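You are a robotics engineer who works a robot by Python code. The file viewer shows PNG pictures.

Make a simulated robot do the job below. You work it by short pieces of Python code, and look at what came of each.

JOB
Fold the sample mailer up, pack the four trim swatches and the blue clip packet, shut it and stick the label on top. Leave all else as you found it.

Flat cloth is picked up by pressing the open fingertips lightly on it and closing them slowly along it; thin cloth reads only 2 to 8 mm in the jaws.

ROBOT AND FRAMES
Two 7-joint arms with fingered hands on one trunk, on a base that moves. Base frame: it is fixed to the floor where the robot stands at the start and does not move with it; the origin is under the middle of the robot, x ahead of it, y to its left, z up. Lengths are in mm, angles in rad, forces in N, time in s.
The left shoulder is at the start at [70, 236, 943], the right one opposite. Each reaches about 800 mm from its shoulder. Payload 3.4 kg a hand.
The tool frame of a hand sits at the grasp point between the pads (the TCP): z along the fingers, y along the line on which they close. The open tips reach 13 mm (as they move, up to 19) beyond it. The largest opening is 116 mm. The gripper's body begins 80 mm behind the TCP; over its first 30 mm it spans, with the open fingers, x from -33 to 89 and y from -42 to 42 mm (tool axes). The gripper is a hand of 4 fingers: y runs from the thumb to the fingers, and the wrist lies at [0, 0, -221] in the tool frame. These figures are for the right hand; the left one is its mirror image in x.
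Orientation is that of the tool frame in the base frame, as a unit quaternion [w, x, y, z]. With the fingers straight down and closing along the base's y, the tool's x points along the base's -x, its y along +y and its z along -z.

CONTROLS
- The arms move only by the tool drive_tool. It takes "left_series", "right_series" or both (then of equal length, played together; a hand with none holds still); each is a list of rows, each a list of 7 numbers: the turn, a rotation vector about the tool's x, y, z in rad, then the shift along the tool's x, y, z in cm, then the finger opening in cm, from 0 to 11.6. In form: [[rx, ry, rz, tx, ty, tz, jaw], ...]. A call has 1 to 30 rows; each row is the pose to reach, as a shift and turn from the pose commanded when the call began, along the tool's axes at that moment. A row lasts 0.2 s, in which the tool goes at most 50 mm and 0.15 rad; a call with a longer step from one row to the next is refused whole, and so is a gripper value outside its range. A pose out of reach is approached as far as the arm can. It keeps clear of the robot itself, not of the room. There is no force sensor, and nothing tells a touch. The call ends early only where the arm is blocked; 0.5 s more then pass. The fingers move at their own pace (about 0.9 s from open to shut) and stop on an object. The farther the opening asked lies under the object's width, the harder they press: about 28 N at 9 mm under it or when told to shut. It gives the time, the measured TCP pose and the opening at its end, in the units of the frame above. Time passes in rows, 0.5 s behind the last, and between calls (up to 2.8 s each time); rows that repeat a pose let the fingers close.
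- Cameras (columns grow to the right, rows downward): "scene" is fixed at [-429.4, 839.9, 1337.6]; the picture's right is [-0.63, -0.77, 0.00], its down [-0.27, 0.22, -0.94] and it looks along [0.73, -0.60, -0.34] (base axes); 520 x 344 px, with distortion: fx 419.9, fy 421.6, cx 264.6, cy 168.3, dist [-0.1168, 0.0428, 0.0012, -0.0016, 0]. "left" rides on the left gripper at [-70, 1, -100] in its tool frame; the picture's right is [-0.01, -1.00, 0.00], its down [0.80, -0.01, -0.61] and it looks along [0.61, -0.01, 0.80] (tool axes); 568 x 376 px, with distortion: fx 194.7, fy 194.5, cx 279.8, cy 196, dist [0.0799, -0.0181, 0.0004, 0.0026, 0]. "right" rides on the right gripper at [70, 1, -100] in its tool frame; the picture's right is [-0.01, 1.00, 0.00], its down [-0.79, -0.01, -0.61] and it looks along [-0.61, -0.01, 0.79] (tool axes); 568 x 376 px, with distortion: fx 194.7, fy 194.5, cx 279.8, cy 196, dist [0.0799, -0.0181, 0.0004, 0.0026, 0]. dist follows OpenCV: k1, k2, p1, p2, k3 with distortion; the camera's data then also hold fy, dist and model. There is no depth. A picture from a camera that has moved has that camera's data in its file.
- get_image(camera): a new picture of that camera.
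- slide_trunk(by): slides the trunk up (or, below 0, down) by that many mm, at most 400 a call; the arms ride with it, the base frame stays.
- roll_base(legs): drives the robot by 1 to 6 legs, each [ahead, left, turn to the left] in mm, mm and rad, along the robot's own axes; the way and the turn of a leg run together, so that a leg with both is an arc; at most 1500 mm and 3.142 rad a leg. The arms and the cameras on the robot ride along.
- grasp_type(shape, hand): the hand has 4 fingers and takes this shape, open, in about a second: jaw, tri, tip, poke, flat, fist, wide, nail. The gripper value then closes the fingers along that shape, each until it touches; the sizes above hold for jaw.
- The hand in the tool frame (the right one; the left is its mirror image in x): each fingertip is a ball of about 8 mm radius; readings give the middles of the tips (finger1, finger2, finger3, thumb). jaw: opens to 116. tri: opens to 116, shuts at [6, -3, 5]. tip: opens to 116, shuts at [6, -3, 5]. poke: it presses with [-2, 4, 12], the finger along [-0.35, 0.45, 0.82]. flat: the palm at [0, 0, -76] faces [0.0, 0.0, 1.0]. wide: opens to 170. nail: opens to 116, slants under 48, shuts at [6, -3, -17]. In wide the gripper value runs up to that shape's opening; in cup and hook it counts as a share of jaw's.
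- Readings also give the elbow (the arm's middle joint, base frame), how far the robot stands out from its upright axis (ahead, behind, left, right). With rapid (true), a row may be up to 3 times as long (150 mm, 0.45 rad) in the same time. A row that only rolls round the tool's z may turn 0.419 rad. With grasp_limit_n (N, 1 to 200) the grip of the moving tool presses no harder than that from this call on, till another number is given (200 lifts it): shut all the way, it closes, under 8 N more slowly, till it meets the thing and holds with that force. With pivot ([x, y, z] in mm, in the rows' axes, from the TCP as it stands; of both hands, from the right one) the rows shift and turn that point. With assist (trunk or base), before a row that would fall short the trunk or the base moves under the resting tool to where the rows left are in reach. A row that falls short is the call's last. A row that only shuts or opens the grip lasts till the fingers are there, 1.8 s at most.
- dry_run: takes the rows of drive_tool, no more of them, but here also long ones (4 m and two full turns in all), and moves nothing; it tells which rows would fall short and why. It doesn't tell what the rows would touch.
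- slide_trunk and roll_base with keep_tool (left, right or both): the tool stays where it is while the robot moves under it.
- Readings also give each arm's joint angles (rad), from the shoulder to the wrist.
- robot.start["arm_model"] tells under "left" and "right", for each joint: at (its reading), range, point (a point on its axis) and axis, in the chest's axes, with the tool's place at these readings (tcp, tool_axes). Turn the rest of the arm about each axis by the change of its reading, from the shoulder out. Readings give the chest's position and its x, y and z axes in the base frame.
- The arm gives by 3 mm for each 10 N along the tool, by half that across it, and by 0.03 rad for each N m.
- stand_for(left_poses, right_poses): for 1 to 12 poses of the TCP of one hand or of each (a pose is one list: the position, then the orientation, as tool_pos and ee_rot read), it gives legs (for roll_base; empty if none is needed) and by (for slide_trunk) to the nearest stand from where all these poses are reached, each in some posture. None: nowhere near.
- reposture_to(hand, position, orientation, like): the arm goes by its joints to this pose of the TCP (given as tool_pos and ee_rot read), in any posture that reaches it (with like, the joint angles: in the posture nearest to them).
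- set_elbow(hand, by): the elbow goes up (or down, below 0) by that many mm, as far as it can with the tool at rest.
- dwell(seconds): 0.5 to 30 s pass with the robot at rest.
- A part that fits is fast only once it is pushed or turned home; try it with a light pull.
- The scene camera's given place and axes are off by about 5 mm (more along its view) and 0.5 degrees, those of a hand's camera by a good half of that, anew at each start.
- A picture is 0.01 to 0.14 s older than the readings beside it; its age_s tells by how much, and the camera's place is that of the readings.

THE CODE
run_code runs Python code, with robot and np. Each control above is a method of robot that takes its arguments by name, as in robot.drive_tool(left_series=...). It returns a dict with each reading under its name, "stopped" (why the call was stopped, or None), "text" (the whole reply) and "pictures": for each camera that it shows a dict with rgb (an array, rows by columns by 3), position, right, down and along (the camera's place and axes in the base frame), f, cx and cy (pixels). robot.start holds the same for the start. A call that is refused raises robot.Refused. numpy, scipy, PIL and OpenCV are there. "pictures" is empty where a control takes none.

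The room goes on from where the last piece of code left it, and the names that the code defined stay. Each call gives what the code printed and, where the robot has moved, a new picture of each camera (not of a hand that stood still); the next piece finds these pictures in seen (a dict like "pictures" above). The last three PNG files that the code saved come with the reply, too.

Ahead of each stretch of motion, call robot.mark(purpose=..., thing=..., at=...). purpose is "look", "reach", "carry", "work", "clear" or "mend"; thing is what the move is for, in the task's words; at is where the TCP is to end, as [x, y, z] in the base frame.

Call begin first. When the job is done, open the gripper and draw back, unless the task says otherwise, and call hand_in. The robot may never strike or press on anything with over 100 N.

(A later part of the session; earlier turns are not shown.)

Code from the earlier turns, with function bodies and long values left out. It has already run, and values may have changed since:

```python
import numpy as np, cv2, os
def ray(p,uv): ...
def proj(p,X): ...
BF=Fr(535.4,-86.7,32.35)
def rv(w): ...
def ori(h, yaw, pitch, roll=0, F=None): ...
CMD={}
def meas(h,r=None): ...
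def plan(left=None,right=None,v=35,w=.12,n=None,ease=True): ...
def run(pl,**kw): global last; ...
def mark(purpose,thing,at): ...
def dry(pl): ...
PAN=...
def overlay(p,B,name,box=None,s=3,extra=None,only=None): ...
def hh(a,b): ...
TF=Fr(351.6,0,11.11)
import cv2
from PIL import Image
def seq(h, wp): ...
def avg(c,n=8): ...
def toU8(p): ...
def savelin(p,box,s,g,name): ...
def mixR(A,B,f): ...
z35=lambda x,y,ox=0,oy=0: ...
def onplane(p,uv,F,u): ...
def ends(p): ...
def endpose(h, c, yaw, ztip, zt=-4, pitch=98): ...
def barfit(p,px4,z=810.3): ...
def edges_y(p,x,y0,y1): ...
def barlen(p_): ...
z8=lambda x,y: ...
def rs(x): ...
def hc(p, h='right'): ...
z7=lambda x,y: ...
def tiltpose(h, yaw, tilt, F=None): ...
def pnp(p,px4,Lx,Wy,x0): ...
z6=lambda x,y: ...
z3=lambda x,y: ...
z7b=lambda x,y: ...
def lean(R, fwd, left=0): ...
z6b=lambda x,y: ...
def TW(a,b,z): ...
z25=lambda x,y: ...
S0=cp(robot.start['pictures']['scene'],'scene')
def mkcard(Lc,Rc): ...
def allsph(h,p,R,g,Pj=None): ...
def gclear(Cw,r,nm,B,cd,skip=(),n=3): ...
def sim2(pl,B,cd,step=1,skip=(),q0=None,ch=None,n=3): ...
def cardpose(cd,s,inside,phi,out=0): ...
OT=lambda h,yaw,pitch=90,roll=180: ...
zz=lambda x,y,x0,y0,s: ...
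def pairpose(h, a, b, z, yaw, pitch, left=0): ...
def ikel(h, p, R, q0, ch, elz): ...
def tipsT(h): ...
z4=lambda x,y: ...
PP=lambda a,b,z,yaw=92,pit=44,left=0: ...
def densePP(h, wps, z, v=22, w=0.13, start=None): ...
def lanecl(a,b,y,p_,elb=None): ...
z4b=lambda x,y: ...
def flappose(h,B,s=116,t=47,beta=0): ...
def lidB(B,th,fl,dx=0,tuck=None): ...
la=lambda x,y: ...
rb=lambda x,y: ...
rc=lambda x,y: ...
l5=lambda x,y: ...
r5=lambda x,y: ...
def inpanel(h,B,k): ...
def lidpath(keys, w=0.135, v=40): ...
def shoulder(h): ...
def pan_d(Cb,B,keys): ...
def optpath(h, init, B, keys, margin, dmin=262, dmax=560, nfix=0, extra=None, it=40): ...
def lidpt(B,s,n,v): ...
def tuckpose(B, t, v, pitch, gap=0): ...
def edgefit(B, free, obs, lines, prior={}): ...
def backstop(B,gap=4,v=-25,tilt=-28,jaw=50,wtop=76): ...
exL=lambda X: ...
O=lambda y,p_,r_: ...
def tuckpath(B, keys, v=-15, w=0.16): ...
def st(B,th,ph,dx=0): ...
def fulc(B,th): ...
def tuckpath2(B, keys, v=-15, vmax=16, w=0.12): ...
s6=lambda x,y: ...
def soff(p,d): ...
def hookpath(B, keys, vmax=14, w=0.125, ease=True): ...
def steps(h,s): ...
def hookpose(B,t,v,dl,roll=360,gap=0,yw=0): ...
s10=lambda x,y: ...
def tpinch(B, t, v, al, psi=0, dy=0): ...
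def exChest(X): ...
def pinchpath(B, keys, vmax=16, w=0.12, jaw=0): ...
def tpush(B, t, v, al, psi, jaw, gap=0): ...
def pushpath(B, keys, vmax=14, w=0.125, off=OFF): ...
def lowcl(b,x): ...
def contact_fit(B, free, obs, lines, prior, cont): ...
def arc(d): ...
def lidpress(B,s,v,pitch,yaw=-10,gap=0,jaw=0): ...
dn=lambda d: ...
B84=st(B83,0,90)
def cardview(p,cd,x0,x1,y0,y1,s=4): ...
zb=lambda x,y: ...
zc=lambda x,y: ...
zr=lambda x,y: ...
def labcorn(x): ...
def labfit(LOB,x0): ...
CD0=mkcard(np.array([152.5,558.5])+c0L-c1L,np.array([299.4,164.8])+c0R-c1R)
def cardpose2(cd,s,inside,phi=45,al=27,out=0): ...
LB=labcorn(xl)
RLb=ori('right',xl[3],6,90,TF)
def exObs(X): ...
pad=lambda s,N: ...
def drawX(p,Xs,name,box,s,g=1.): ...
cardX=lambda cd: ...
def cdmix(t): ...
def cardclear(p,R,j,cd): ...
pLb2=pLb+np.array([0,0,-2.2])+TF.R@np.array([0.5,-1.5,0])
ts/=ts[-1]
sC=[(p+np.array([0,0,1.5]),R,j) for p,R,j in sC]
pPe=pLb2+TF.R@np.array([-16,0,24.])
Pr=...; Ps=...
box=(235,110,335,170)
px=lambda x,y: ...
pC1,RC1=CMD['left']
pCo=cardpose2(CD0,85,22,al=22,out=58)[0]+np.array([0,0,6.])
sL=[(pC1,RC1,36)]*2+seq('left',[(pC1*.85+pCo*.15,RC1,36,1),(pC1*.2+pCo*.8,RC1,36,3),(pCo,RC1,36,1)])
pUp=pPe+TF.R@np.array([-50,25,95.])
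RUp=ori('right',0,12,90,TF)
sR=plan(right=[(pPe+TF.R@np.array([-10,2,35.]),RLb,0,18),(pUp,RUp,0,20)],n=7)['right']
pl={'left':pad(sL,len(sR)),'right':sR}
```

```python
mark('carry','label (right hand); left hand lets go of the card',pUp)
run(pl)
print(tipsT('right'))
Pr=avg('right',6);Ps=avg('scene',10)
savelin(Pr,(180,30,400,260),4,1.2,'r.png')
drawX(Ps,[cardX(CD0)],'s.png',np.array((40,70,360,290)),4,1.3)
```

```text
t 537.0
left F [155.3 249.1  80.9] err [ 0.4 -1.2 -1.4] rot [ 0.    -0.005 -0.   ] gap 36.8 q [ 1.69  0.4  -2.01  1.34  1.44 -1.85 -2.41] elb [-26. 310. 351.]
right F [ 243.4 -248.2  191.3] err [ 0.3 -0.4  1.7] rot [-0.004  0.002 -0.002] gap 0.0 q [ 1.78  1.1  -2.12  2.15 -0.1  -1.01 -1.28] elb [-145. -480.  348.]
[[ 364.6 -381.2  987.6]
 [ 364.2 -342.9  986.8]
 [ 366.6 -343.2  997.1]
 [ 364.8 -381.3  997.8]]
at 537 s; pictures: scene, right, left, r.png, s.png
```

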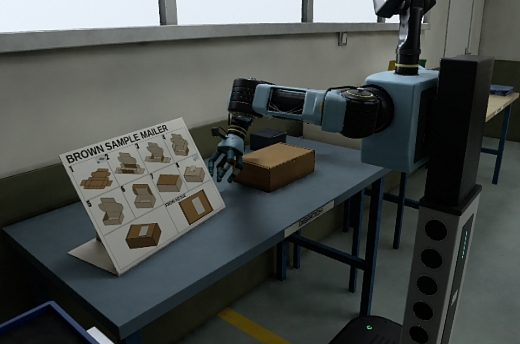

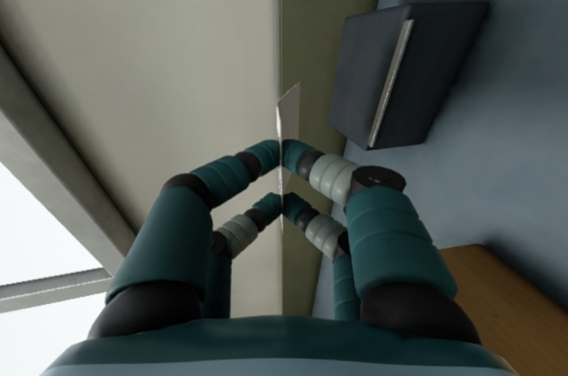

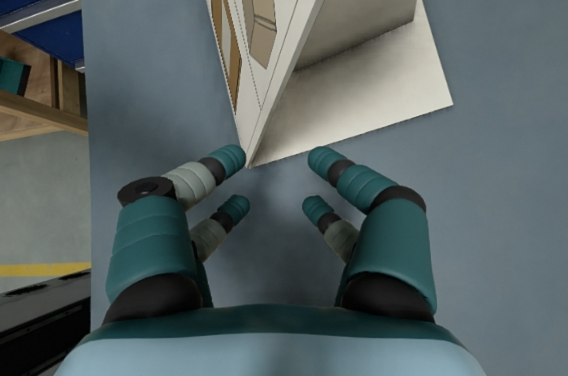

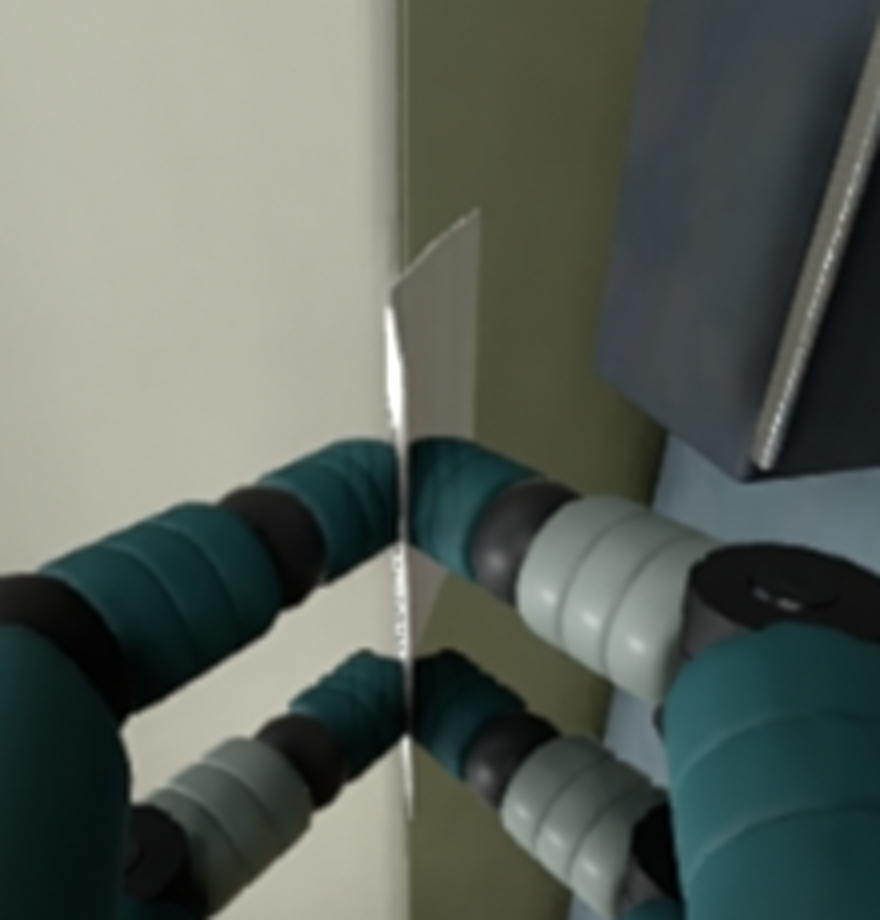

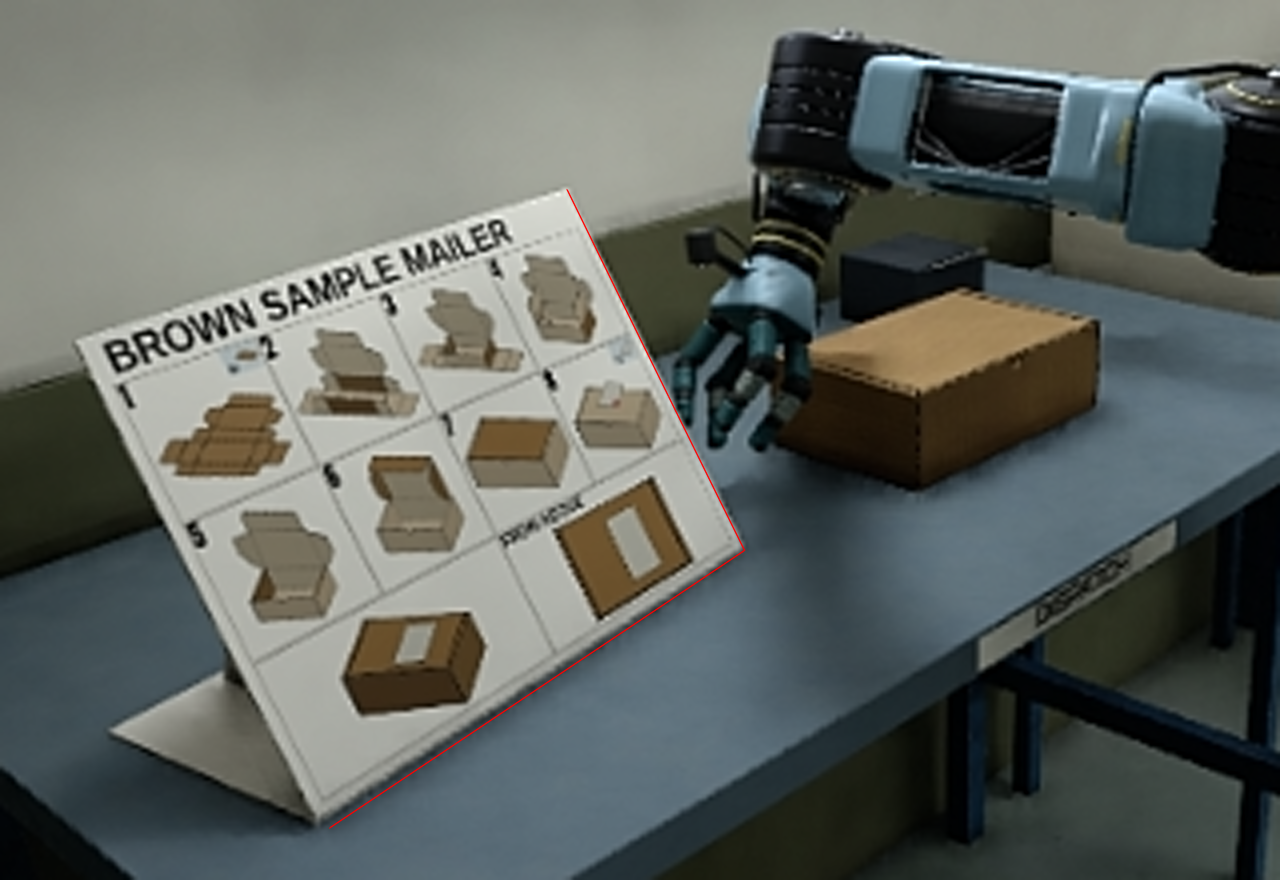

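```python
p,R=meas('right')
px=lambda x,y:np.array([180+(x+.5)/4-.5,30+(y+.5)/4-.5])
def intool(P_,uv,xc,h='right'):
    p,R=meas(h);o=R.T@(np.array(P_['position'])-p);d=ray(P_,uv);d=R.T@(d[1] if isinstance(d,tuple) else np.ravel(d));t=(xc-o[0])/d[0];return o+t*d
for nm_,uv,xc in(('FR',px(479,210),40.2),('kinkR',px(389,295),40.2),('NL',px(411,820),-36.5)):
    print(nm_,intool(Pr,uv,xc).round(1))
Ps=avg('scene',30)
# rectify the card
cd=CD0;g=np.stack(np.meshgrid(np.arange(-10,430,.4),np.arange(310,-10,-.4)),-1);X=cd['o']+g[...,:1]*cd['e']+g[...,1:]*cd['up']
uv=proj(Ps,X.reshape(-1,3)).reshape(g.shape).astype(np.float32)
im=cv2.remap(Ps['rgb'].astype(np.float32),uv[...,0],uv[...,1],cv2.INTER_CUBIC);Image.fromarray(np.clip(im*1.5,0,255).astype(np.uint8)).save('s.png')
overlay(toU8(Ps),B84,'s2.png',(220,125,330,205),8,only=['lid','front','sideL'])
savelin(Pr,(262,70,312,150),12,2.0,'r.png')
```

```text
FR [40.2 15.1 94.1]
kinkR [40.2 -2.8 25. ]
NL [-36.5  -0.3  -8. ]
at 537 s; pictures: s.png, s2.png, r.png
```

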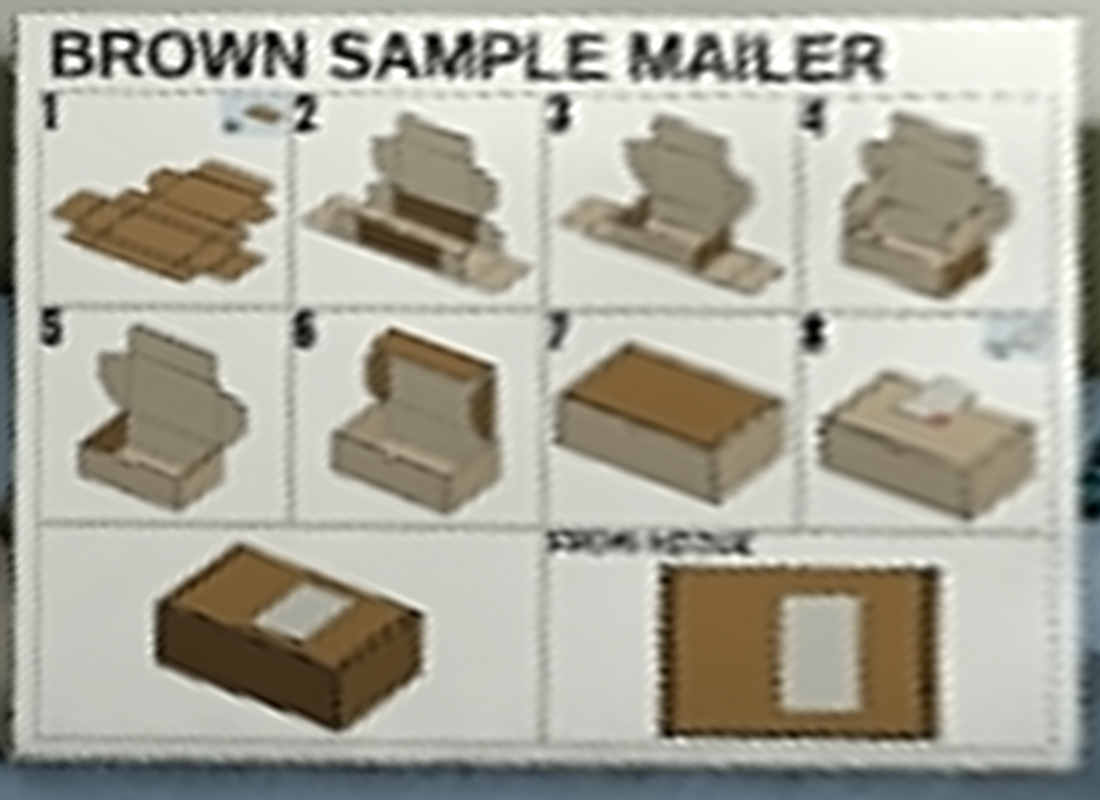

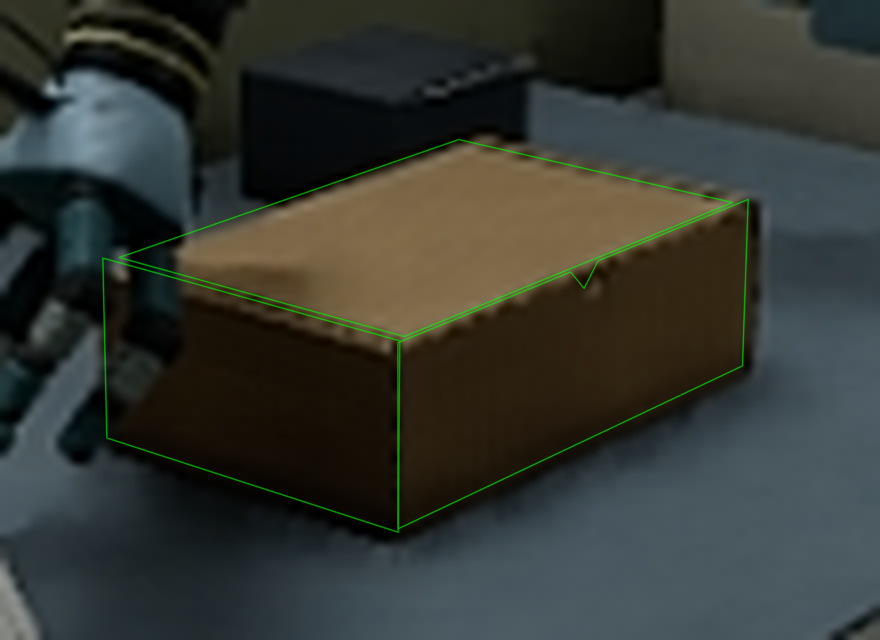

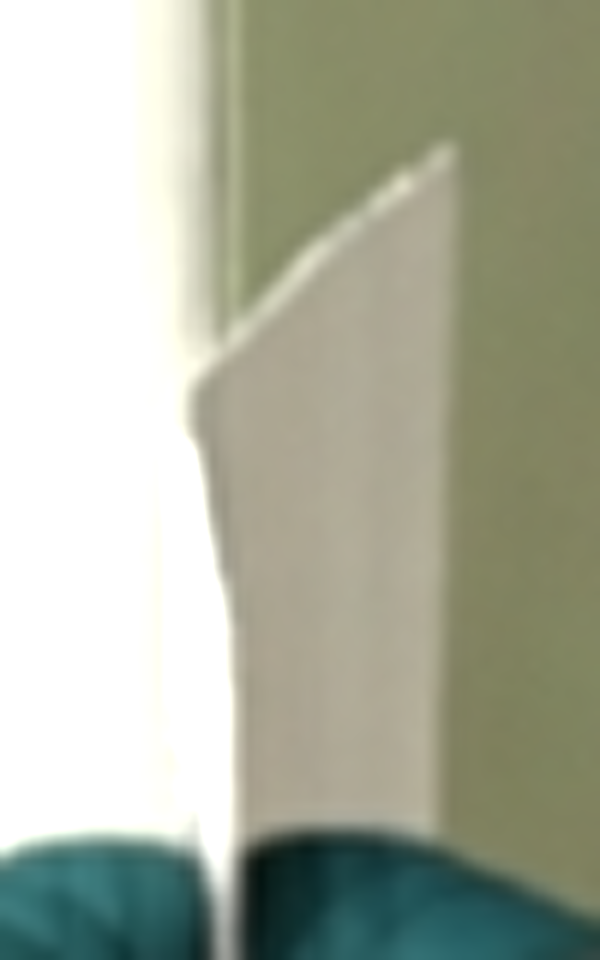

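```python
print('lid corners',[TF.l(lidpt(B84,s,0,v)).round(1) for s,v in((0,0),(82,0),(164,0),(82,-19))],'box centre',TF.l(BF.w(np.array([B84['x'],B84['y'],0]))).round(1))
def labpose(B,pitch,back,up,jaw=0,dv=0,ds=0):
    # pinch point `back` mm nearer than the label's far edge, `up` above the lid
    R=ori('right',B['rz'],pitch,90);G=lidpt(B,82-57.8+back+ds,up,-19+1.5+dv);return G-R@np.array([0,0,5]),R
def labhang(B,pitch,gap,**k):
    a=np.radians(pitch+8.5);return labpose(B,pitch,101.8*np.cos(a),101.8*np.sin(a)+gap,**k)
for nm_,(p,R) in(('hover',labhang(B84,22,14)),('touch',labhang(B84,22,0)),('mid',labpose(B84,28,97,30)),('down',labpose(B84,37,99.5,14)),('down33',labpose(B84,33,100,16))):
    print(nm_);sim2({'right':[(p,R,0)]},B84,CD0,1,('label',),n=4)
pD,RD=labpose(B84,37,99.5,14)
for pitch,yaw in((70,-90),(60,-90),(65,-80),(55,-85)):
    p,R=lidpress(B84,53,-19,pitch,yaw);print(pitch,yaw,hh((p,R,0),(pD,RD,0)));sim2({'left':[(p,R,0),(*lidpress(B84,118,-19,pitch,yaw),0)]},B84,CD0,1,('label','lid'))
```

```text
lid corners [array([ 358.9, -138.4,   86.6]), array([ 276.9, -137.9,   86.6]), array([ 194.9, -137.4,   86.6]), array([ 276.8, -156.9,   86.6])] box centre [ 276.  -137.9    0. ]
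hover
r 0 [ 242. -155.  154.] [ 1.49  0.44 -1.85  2.24  0.18 -1.74 -1.28] 0 0.0 d 304.0 elb [  89. -447.  303.] [(34.4, 'lid', 'knuc+'), (35.6, 'tuck', 'knuc+'), (36.3, 'front', 'knuc+'), (82.0, 'dustR', 'knuc+')]
touch
r 0 [ 242. -155.  140.] [ 1.43  0.44 -1.85  2.22  0.12 -1.74 -1.3 ] 0 0.0 d 308.0 elb [  86. -448.  288.] [(20.6, 'lid', 'knuc+'), (21.7, 'tuck', 'knuc+'), (22.3, 'front', 'knuc+'), (75.7, 'dustR', 'knuc+')]
mid
r 0 [ 233. -155.  119.] [ 1.45  0.43 -1.86  2.22  0.24 -1.7  -1.26] 0 0.0 d 309.0 elb [  87. -447.  292.] [(8.9, 'lid', 'midc+'), (9.5, 'front', 'knuc+'), (9.8, 'tuck', 'midb+'), (72.4, 'dustR', 'knuc+')]
down
r 0 [ 231. -155.  104.] [ 1.52  0.44 -1.86  2.19  0.45 -1.6  -1.26] 0 0.0 d 316.0 elb [  89. -448.  310.] [(-1.3, 'lid', 'midc+'), (0.0, 'tuck', 'midc+'), (1.8, 'front', 'midc+'), (71.8, 'dustR', 'midc+')]
down33
r 0 [ 230. -155.  105.] [ 1.47  0.43 -1.87  2.21  0.34 -1.65 -1.26] 0 0.0 d 313.0 elb [  88. -447.  298.] [(-1.7, 'lid', 'midc+'), (-0.4, 'tuck', 'midc+'), (0.8, 'front', 'midc+'), (71.8, 'dustR', 'midc+')]
70 -90 (30, 'midb+', 'tipb-')
l 0 [ 306. -160.  100.] [ 1.43  0.21 -1.42  1.16  1.61 -1.35 -2.98] 0 0.82 d 515.0 elb [104. 144. 297.] [(25.6, 'back', 'tipc+'), (79.0, 'dustR', 'disc-'), (79.0, 'tuck', 'tipb+')]
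l 1 [ 241. -159.  100.] [ 1.42  0.36 -1.45  1.53  1.57 -1.31 -2.98] 0 0.58 d 456.0 elb [ 96. 184. 294.] [(15.0, 'tuck', 'tipb+'), (19.6, 'front', 'tipb+'), (79.0, 'dustR', 'disb-')]
60 -90 (30, 'midb+', 'tipb-')
l 0 [ 306. -158.  101.] [ 1.33  0.31 -1.32  1.24  1.63 -1.26 -2.98] 0 0.88 d 503.0 elb [ 95. 172. 273.] [(25.4, 'back', 'tipc+'), (78.5, 'dustL', 'knuc+'), (79.0, 'tuck', 'midb+')]
l 1 [ 241. -158.  101.] [ 1.29  0.46 -1.34  1.61  1.57 -1.21 -2.98] 0 0.66 d 442.0 elb [ 82. 211. 266.] [(14.8, 'tuck', 'tipb+'), (19.5, 'front', 'tipb+'), (78.5, 'dustL', 'knuc+')]
65 -80 (24, 'midb+', 'tipb-')
l 0 [ 306. -159.  101.] [ 1.41  0.31 -1.44  1.3   1.59 -1.22 -2.98] 0 0.6 d 494.0 elb [ 99. 171. 293.] [(26.1, 'back', 'tipc-'), (73.0, 'tuck', 'knub+'), (77.4, 'dustR', 'tipb-')]
l 1 [ 241. -159.  101.] [ 1.45  0.44 -1.52  1.65  1.55 -1.15 -2.98] 0 0.37 d 434.0 elb [ 90. 207. 301.] [(14.7, 'tuck', 'tipb+'), (19.3, 'front', 'tipb+'), (77.4, 'dustR', 'tipb-')]
55 -85 (27, 'midb+', 'tipb-')
l 0 [ 306. -158.  101.] [ 1.28  0.38 -1.3   1.34  1.62 -1.15 -2.98] 0 0.8 d 488.0 elb [ 88. 191. 263.] [(25.7, 'back', 'tipc+'), (73.4, 'tuck', 'knub+'), (73.5, 'dustL', 'proc+')]
l 1 [ 241. -158.  101.] [ 1.27  0.53 -1.36  1.69  1.56 -1.09 -2.98] 0 0.58 d 427.0 elb [ 73. 230. 263.] [(14.6, 'tuck', 'tipb+'), (19.2, 'front', 'tipb+'), (73.5, 'dustL', 'proc+')]
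at 537 s; pictures: none, as the robot has not moved
```

```python
pD,RD=labpose(B84,36,100,17)
sim2({'right':[(pD,RD,0)]},B84,CD0,1,('label',),n=4)
def brace(B,pitch,w,v,jaw,gap=0):
    R=ori('right',B['rz'],pitch,90);T=BF.w(np.array([B['x'],B['y'],0])+rv(np.radians([0,0,B['rz']]))@np.array([-85-7.5-gap,v,w]));return T-R@np.array([0,-(jaw/2+8),5]),R
for pitch,yaw in((80,-30),(85,-30),(78,-40),(85,-20),(75,-25)):
    p,R=lidpress(B84,42,-19,pitch,yaw);p2,R2=lidpress(B84,124,-19,pitch,yaw)
    print(pitch,yaw,hh((p,R,0),(pD,RD,0)),[hh((p2,R2,0),(*brace(B84,pb,w,v,14),14)) for pb,w,v in((30,62,-19),(25,62,-35),(20,66,-35))]);sim2({'left':[(p,R,0),(p2,R2,0)]},B84,CD0,1,('label','lid'))
for pb,w,v in((30,62,-19),(25,62,-35),(20,66,-35)): sim2({'right':[(*brace(B84,pb,w,v,14),14)]},B84,CD0,1,('label','front','tuck','lid'),n=2)
print(BF.w(np.array([0,0,0])),lidpt(B84,82,0,0))
```

```text
r 0 [ 231. -155.  107.] [ 1.52  0.44 -1.86  2.2   0.44 -1.62 -1.26] 0 0.0 d 314.0 elb [  89. -448.  310.] [(1.1, 'lid', 'midc+'), (2.4, 'tuck', 'midc+'), (4.0, 'front', 'midc+'), (72.2, 'dustR', 'midc+')]
80 -30 (21, 'knub+', 'disb-') [(16, 'knub+', 'knub-'), (18, 'knub+', 'knub-'), (20, 'knub+', 'knub-')]
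l 0 [ 320. -159.  100.] [ 1.56  0.07 -1.6   1.1   1.49 -1.39 -2.63] 0 0.0 d 522.0 elb [107. 107. 327.] [(15.3, 'back', 'tipc-'), (68.6, 'dustR', 'disb-'), (72.7, 'tuck', 'knub+')]
l 1 [ 238. -158.  100.] [ 1.59  0.23 -1.63  1.56  1.46 -1.39 -2.32] 0 0.0 d 452.0 elb [105. 149. 334.] [(14.2, 'tuck', 'disb+'), (18.3, 'front', 'disb+'), (68.6, 'dustR', 'disb-')]
85 -30 (25, 'knub+', 'disb-') [(21, 'knub+', 'knub-'), (22, 'knub+', 'knub-'), (25, 'knub+', 'knub-')]
l 0 [ 320. -159.   99.] [ 1.55 -0.02 -1.59  0.93  1.53 -1.47 -2.71] 0 0.0 d 541.0 elb [105.  82. 326.] [(14.7, 'back', 'tipc-'), (67.1, 'dustR', 'disb-'), (71.4, 'inR', 'disb-')]
l 1 [ 238. -159.   99.] [ 1.58  0.17 -1.62  1.44  1.53 -1.46 -2.39] 0 0.0 d 471.0 elb [107. 133. 334.] [(15.2, 'tuck', 'disb+'), (19.3, 'front', 'disb+'), (67.1, 'dustR', 'disb-')]
78 -40 (18, 'knub+', 'disb-') [(13, 'knub+', 'knub-'), (18, 'knub+', 'knub-'), (21, 'knub+', 'knub-')]
l 0 [ 319. -159.  100.] [ 1.55  0.12 -1.59  1.16  1.49 -1.34 -2.79] 0 0.0 d 515.0 elb [107. 118. 325.] [(14.3, 'back', 'tipc-'), (68.3, 'dustR', 'disb-'), (72.3, 'tuck', 'knub+')]
l 1 [ 237. -159.  100.] [ 1.58  0.26 -1.63  1.6   1.46 -1.35 -2.49] 0 0.0 d 444.0 elb [104. 159. 333.] [(12.6, 'tuck', 'disb+'), (16.6, 'front', 'disb+'), (68.3, 'dustR', 'disb-')]
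85 -20 (23, 'knub+', 'disc-') [(20, 'knub+', 'knuc-'), (23, 'knub+', 'knub-'), (26, 'knub+', 'knub-')]
l 0 [ 321. -159.   99.] [ 1.56 -0.02 -1.59  0.93  1.53 -1.48 -2.53] 0 0.0 d 542.0 elb [105.  80. 327.] [(16.6, 'back', 'tipc-'), (69.1, 'dustR', 'disb-'), (73.5, 'inR', 'disb-')]
l 1 [ 239. -158.   99.] [ 1.59  0.16 -1.63  1.44  1.53 -1.47 -2.21] 0 0.0 d 472.0 elb [107. 131. 335.] [(16.9, 'tuck', 'disb+'), (21.1, 'front', 'disb+'), (69.1, 'dustR', 'disb-')]
75 -25 (18, 'knub+', 'disc-') [(13, 'knub+', 'knub-'), (14, 'knub+', 'knub-'), (16, 'knub+', 'knub-')]
l 0 [ 320. -158.  100.] [ 1.57  0.14 -1.62  1.24  1.42 -1.32 -2.45] 0 0.0 d 503.0 elb [107. 125. 329.] [(16.8, 'back', 'tipc-'), (68.3, 'tuck', 'knub+'), (69.3, 'dustR', 'tipb-')]
l 1 [ 238. -158.  100.] [ 1.6   0.26 -1.65  1.66  1.37 -1.35 -2.16] 0 0.0 d 433.0 elb [104. 159. 336.] [(13.9, 'tuck', 'disb+'), (17.0, 'front', 'disb+'), (69.3, 'dustR', 'tipb-')]
r 0 [ 172. -156.   52.] [ 1.14  0.42 -1.9   2.25 -0.04 -1.82 -1.28] 0 0.0 d 302.0 elb [  63. -444.  214.] [(21.8, 'table', 'knuc+'), (32.5, 'base', 'tipb+')]
r 0 [ 172. -172.   51.] [ 0.99  0.51 -1.86  2.26 -0.28 -1.8  -1.37] 0 0.0 d 298.0 elb [  37. -466.  186.] [(16.0, 'table', 'knuc+'), (30.1, 'base', 'tipb+')]
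r 0 [ 173. -172.   54.] [ 0.88  0.52 -1.82  2.24 -0.47 -1.79 -1.43] 0 0.0 d 305.0 elb [  19. -469.  166.] [(14.5, 'table', 'knuc+'), (31.2, 'base', 'tipb+')]
[489.35559601 -89.12573012 802.        ] [649.92681937 -81.94849177 888.58959291]
at 537 s; pictures: none, as the robot has not moved
```

```python
pH,RH=labhang(B84,22,16)
pW,RW=lidpress(B84,40,12,85,-20,gap=70)
p0,R0=CMD['left'];pr0,Rr0=CMD['right']
up=np.array([0,0,1.])
pl=plan(left=[(p0*.8+pW*.2+50*up,mixR(R0,RW,.25),20,35),(p0*.35+pW*.65+45*up,mixR(R0,RW,.75),0,35),(pW,RW,0,25)],
        right=[(pr0*.25+pH*.75+22*up,mixR(Rr0,RH,.7),0,30),(pH+14*up,RH,0,22),(pH,RH,0,10)])
print(len(pl['left']))
sim2(pl,B84,CD0,1,('label',),n=2)
print([hh(a,b)[0] for a,b in zip(pl['left'],pl['right'])])
print([round((p+R@np.array([0,16,105]))[2]-888.6) for p,R,j in pl['right']])
dry(pl)
```

```text
12
l 0 [274. 128.  98.] [ 1.75  0.39 -2.05  1.35  1.51 -1.82 -2.43] 0 0.0 d 487.0 elb [ 93. 195. 366.] [(26.3, 'card', 'tipc+'), (70.8, 'table', 'tipb-')]
l 1 [278. 110. 125.] [ 1.82  0.38 -2.02  1.36  1.58 -1.82 -2.45] 0 0.0 d 485.0 elb [ 90. 194. 384.] [(44.9, 'card', 'tipc-'), (77.1, 'sideL', 'knub-')]
l 2 [282.  89. 146.] [ 1.86  0.37 -1.98  1.36  1.63 -1.81 -2.47] 0 0.0 d 486.0 elb [ 89. 190. 395.] [(67.9, 'card', 'tipc-'), (79.0, 'sideL', 'midb-')]
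l 3 [287.  64. 159.] [ 1.87  0.36 -1.93  1.34  1.66 -1.79 -2.48] 0 0.0 d 488.0 elb [ 89. 187. 400.] [(72.5, 'sideL', 'tipb-'), (72.5, 'topL', 'tipb-')]
l 4 [292.  33. 171.] [ 1.87  0.33 -1.87  1.31  1.68 -1.76 -2.49] 0 0.0 d 493.0 elb [ 90. 179. 401.] [(67.1, 'topL', 'tipb-'), (68.0, 'sideL', 'tipb-')]
l 5 [298.   1. 180.] [ 1.85  0.3  -1.8   1.27  1.7  -1.73 -2.5 ] 0 0.0 d 500.0 elb [ 93. 169. 399.] [(73.7, 'topL', 'tipb-'), (74.6, 'lid', 'tipb-')]
l 6 [304. -29. 184.] [ 1.82  0.27 -1.73  1.23  1.7  -1.69 -2.51] 0 0.0 d 504.0 elb [ 96. 161. 395.] [(80.6, 'lid', 'tipb-'), (84.5, 'topL', 'tipb+')]
l 7 [309. -54. 184.] [ 1.8   0.23 -1.69  1.18  1.69 -1.67 -2.52] 0 0.0 d 511.0 elb [ 99. 149. 389.] [(81.7, 'lid', 'tipb+'), (87.5, 'topL', 'tipc+')]
l 8 [313. -77. 183.] [ 1.77  0.18 -1.65  1.13  1.67 -1.65 -2.52] 0 0.0 d 518.0 elb [101. 136. 383.] [(81.1, 'lid', 'tipb+'), (91.4, 'back', 'tipc-')]
l 9 [317. -99. 180.] [ 1.74  0.13 -1.62  1.08  1.66 -1.62 -2.53] 0 0.0 d 525.0 elb [103. 123. 377.] [(78.5, 'lid', 'tipb+'), (86.6, 'back', 'tipc-')]
l 10 [ 321. -118.  174.] [ 1.71  0.09 -1.59  1.04  1.63 -1.59 -2.55] 0 0.0 d 530.0 elb [104. 113. 369.] [(73.2, 'lid', 'tipb+'), (79.3, 'back', 'tipc-')]
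l 11 [ 323. -128.  169.] [ 1.69  0.08 -1.57  1.02  1.62 -1.57 -2.55] 0 0.0 d 532.0 elb [105. 108. 364.] [(69.2, 'lid', 'tipc+'), (74.5, 'back', 'tipc-')]
r 0 [ 353. -348.  190.] [ 1.43  1.14 -1.74  2.17 -0.09 -1.04 -1.46] 0 0.0 d 320.0 elb [ -31. -592.  307.] [(81.8, 'topR', 'knub+'), (82.0, 'sideR', 'knub+')]
r 1 [ 337. -320.  189.] [ 1.27  1.08 -1.57  2.23 -0.07 -1.14 -1.54] 0 0.0 d 307.0 elb [ -23. -584.  287.] [(68.1, 'topR', 'knub+'), (68.8, 'sideR', 'knub+')]
r 2 [ 322. -295.  189.] [ 1.19  1.01 -1.48  2.27 -0.06 -1.25 -1.6 ] 0 0.0 d 297.0 elb [ -12. -573.  271.] [(62.2, 'topR', 'knub+'), (63.4, 'sideR', 'knub+')]
r 3 [ 308. -270.  189.] [ 1.13  0.93 -1.43  2.3  -0.05 -1.35 -1.64] 0 0.0 d 290.0 elb [  -0. -559.  256.] [(63.1, 'topR', 'knub+'), (63.4, 'lid', 'knub+')]
r 4 [ 295. -247.  188.] [ 1.1   0.85 -1.41  2.31 -0.05 -1.45 -1.67] 0 0.0 d 286.0 elb [  12. -543.  244.] [(62.7, 'topR', 'knuc+'), (63.7, 'lid', 'knub+')]
r 5 [ 283. -226.  187.] [ 1.07  0.76 -1.39  2.32 -0.06 -1.54 -1.7 ] 0 0.0 d 285.0 elb [  24. -525.  233.] [(63.8, 'lid', 'knuc+'), (64.7, 'topR', 'knuc+')]
r 6 [ 271. -206.  186.] [ 1.06  0.68 -1.39  2.31 -0.06 -1.62 -1.71] 0 0.0 d 286.0 elb [  34. -506.  224.] [(63.8, 'lid', 'knuc+'), (68.5, 'tuck', 'knub+')]
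r 7 [ 259. -184.  183.] [ 1.04  0.58 -1.39  2.3  -0.08 -1.7  -1.73] 0 0.0 d 289.0 elb [  43. -484.  212.] [(61.4, 'lid', 'knuc+'), (63.4, 'tuck', 'knub+')]
r 8 [ 247. -164.  177.] [ 0.99  0.49 -1.39  2.28 -0.12 -1.76 -1.75] 0 0.0 d 295.0 elb [  46. -462.  198.] [(56.2, 'lid', 'knuc+'), (57.5, 'tuck', 'knuc+')]
r 9 [ 242. -155.  170.] [ 0.94  0.45 -1.37  2.26 -0.15 -1.77 -1.78] 0 0.0 d 299.0 elb [  43. -451.  185.] [(50.2, 'lid', 'knuc+'), (51.4, 'tuck', 'knuc+')]
r 10 [ 242. -155.  161.] [ 0.88  0.45 -1.34  2.25 -0.21 -1.75 -1.82] 0 0.0 d 301.0 elb [  34. -450.  171.] [(41.5, 'lid', 'knuc+'), (42.7, 'tuck', 'knuc+')]
r 11 [ 242. -155.  156.] [ 0.81  0.44 -1.3   2.24 -0.25 -1.73 -1.86] 0 0.0 d 303.0 elb [  24. -448.  158.] [(36.4, 'lid', 'knuc+'), (37.6, 'tuck', 'knuc+')]
[257, 230, 205, 186, 168, 142, 111, 76, 45, 29, 25, 25]
[65, 63, 60, 58, 56, 53, 50, 46, 38, 29, 21, 15]
rows 12 every row is in reach
at 537 s; pictures: scene
```

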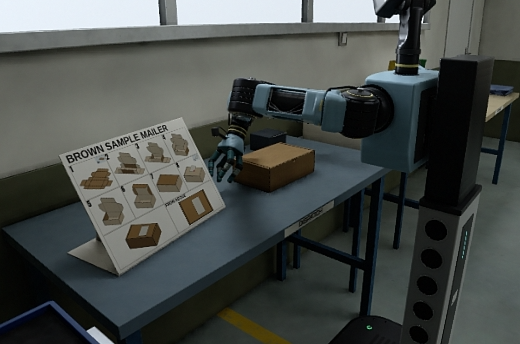

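```python
mark('carry','label',pH)
run(pl)
print(tipsT('right'),tipsT('left'))
Pr=avg('right',6);Pl=avg('left',6);Ps=avg('scene',10)
def labT(B,n=0): return [lidpt(B,82+a,n,-19+b) for a,b in((-57.8,38.3),(-57.8,-38.3),(57.8,-38.3),(57.8,38.3),(-57.8,38.3))]
def lidT(B): return [lidpt(B,s,0,v) for s,v in((2,119),(2,-119),(162,-119),(162,119),(2,119))]
drawX(Pr,[labT(B84),lidT(B84)],'r.png',np.array((0,0,568,376)),2.2,1.2)
drawX(Pl,[labT(B84),lidT(B84)],'l.png',np.array((0,0,568,376)),2.2,1.2)
drawX(Ps,[labT(B84),lidT(B84)],'s.png',np.array((215,95,345,205)),8,1.5)
```

```text
t 540.5
left F [205.  -12.9 170. ] err [0.2 0.6 0.5] rot [-0.002 -0.     0.005] gap 0.1 q [ 1.75  0.09 -1.66  1.04  1.71 -1.52 -2.54] elb [-15. 225. 378.]
right F [125.2 -40.9 155.1] err [ 0.9  0.3 -1. ] rot [ 0.002 -0.007 -0.002] gap 0.0 q [ 1.6   0.4  -1.92  2.25  0.25 -1.74 -1.19] elb [ -24. -322.  329.]
[[ 245.3 -173.8  950.8]
 [ 245.1 -135.5  950.3]
 [ 249.2 -135.9  960.1]
 [ 247.3 -174.   960.9]] [[ 325.5 -107.4  967.9]
 [ 313.  -143.3  966.8]
 [ 321.9 -146.5  968. ]
 [ 335.2 -111.7  968.9]]
at 540 s; pictures: scene, right, left, r.png, l.png, s.png
```

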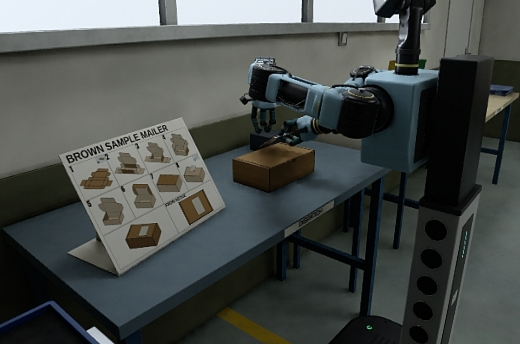

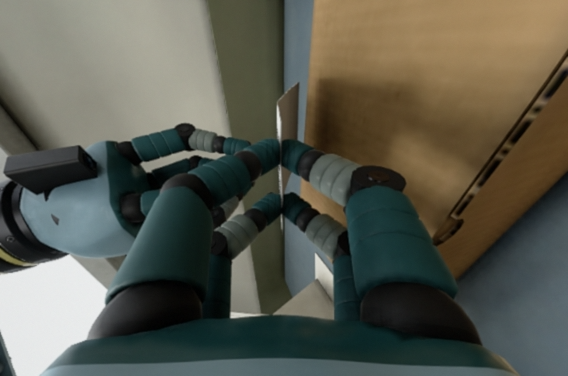

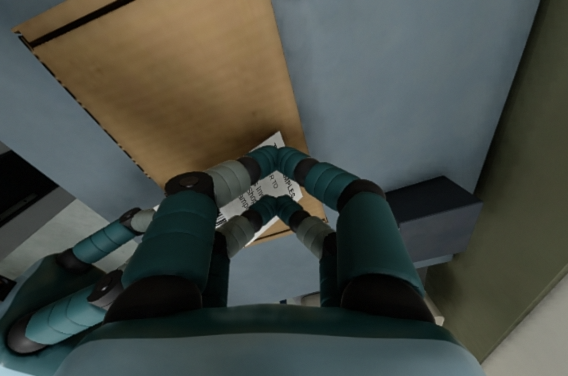

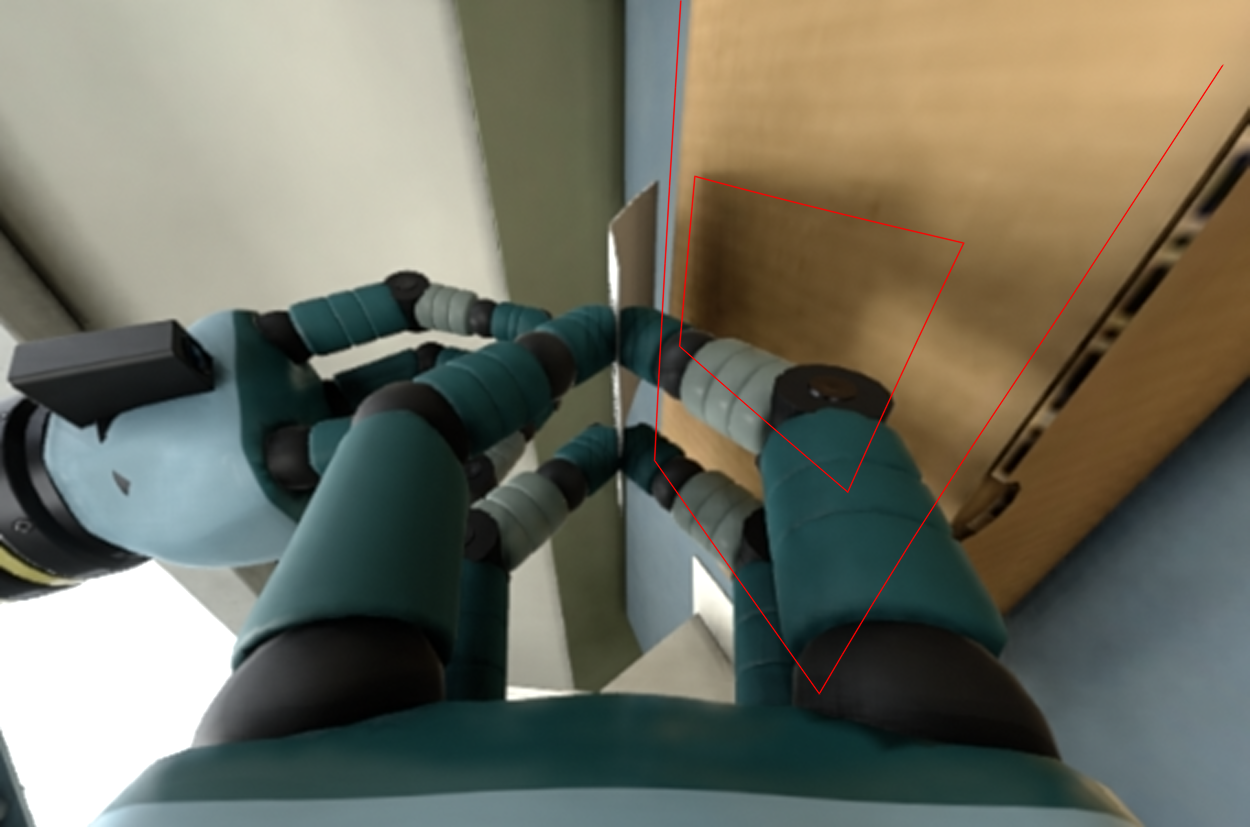

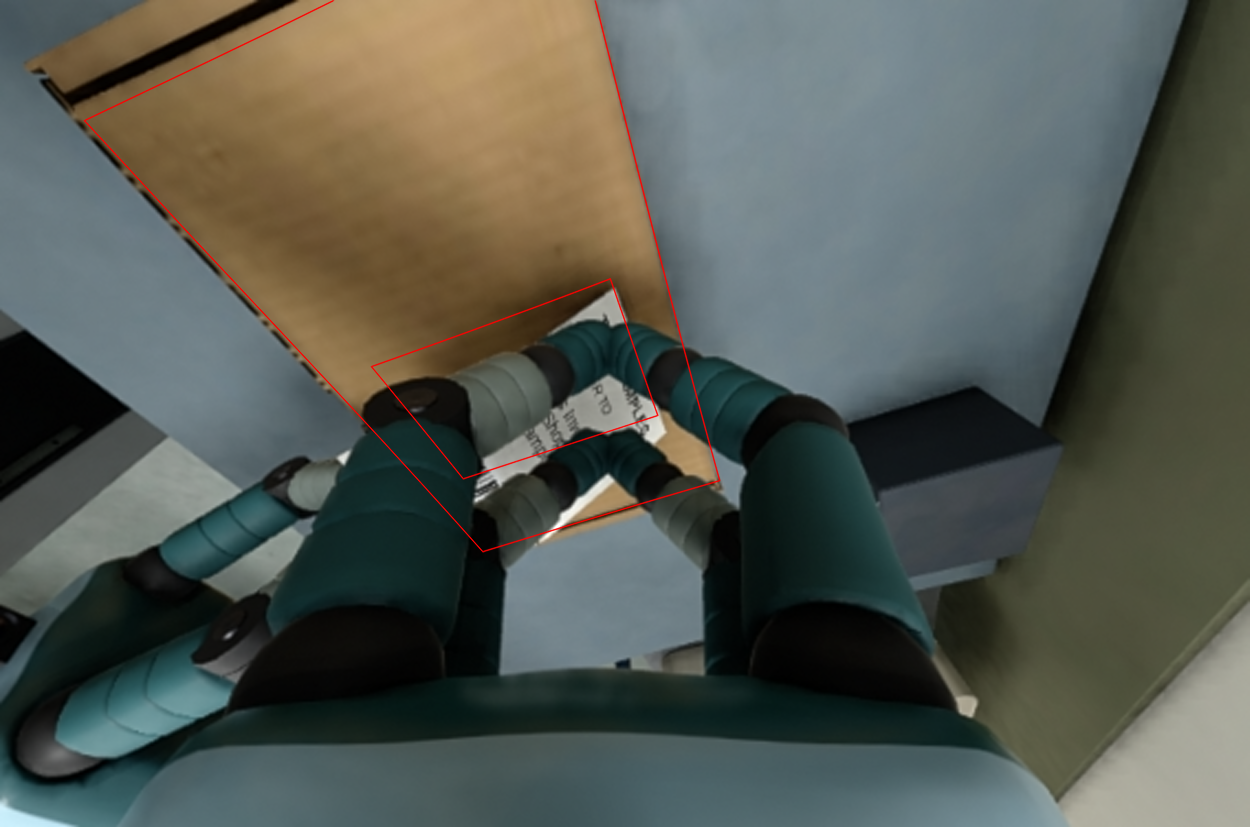

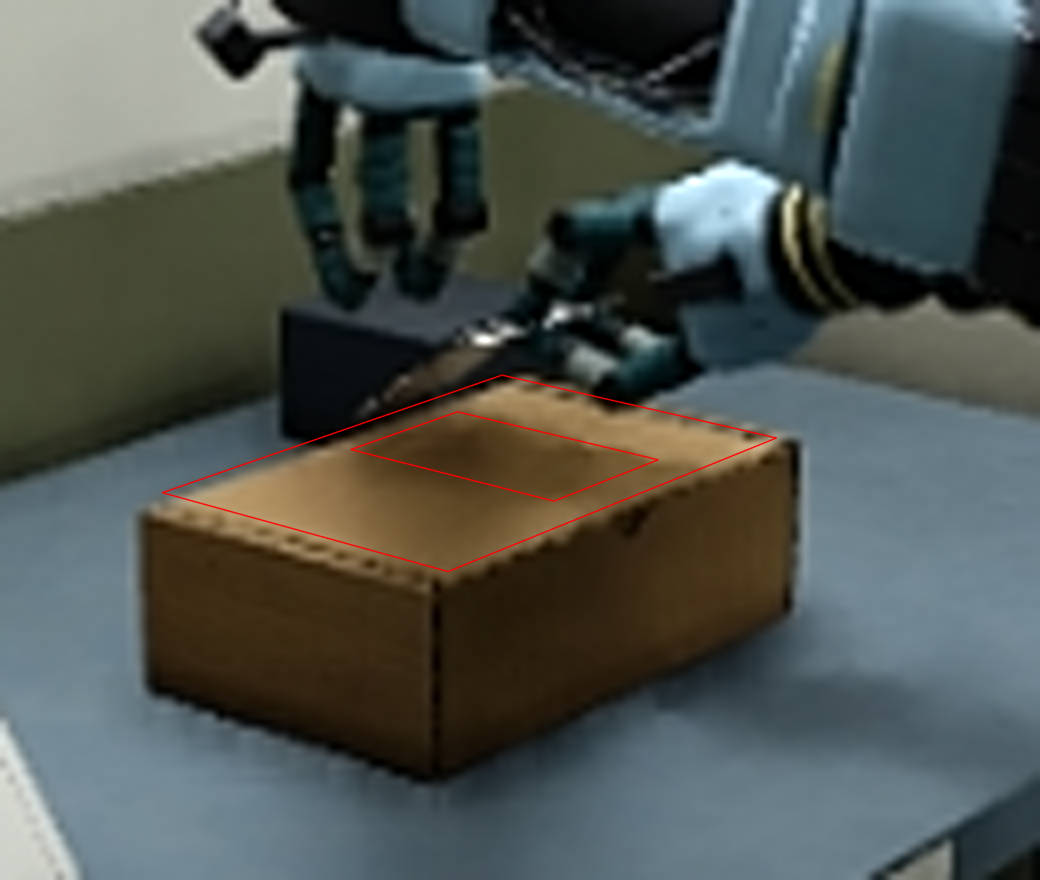

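```python
savelin(Pl,(0,0,140,110),8,1.5,'l.png');savelin(Pl,(220,110,350,260),7,1.5,'l2.png');savelin(Pr,(400,20,568,290),4,1.8,'r.png')
print(PAN['lid'],PAN['front'],PAN['sideL'],PAN['topL'])
```

```text
('back', (164, 0), (0, -1), [(164, -119), (164, 119), (324, 119), (324, -119)]) ('base', (-82, 0), (0, 1), [(-82, -127), (-82, 127), (-163, 127), (-163, 10), (-153, 0), (-163, -10), (-163, -127)]) ('base', (0, 131), (1, 0), [(-83, 131), (-83, 214), (83, 214), (83, 131)]) ('sideL', (0, 214), (1, 0), [(-79, 214), (-79, 221), (79, 221), (79, 214)])
at 540 s; pictures: l.png, l2.png, r.png
```

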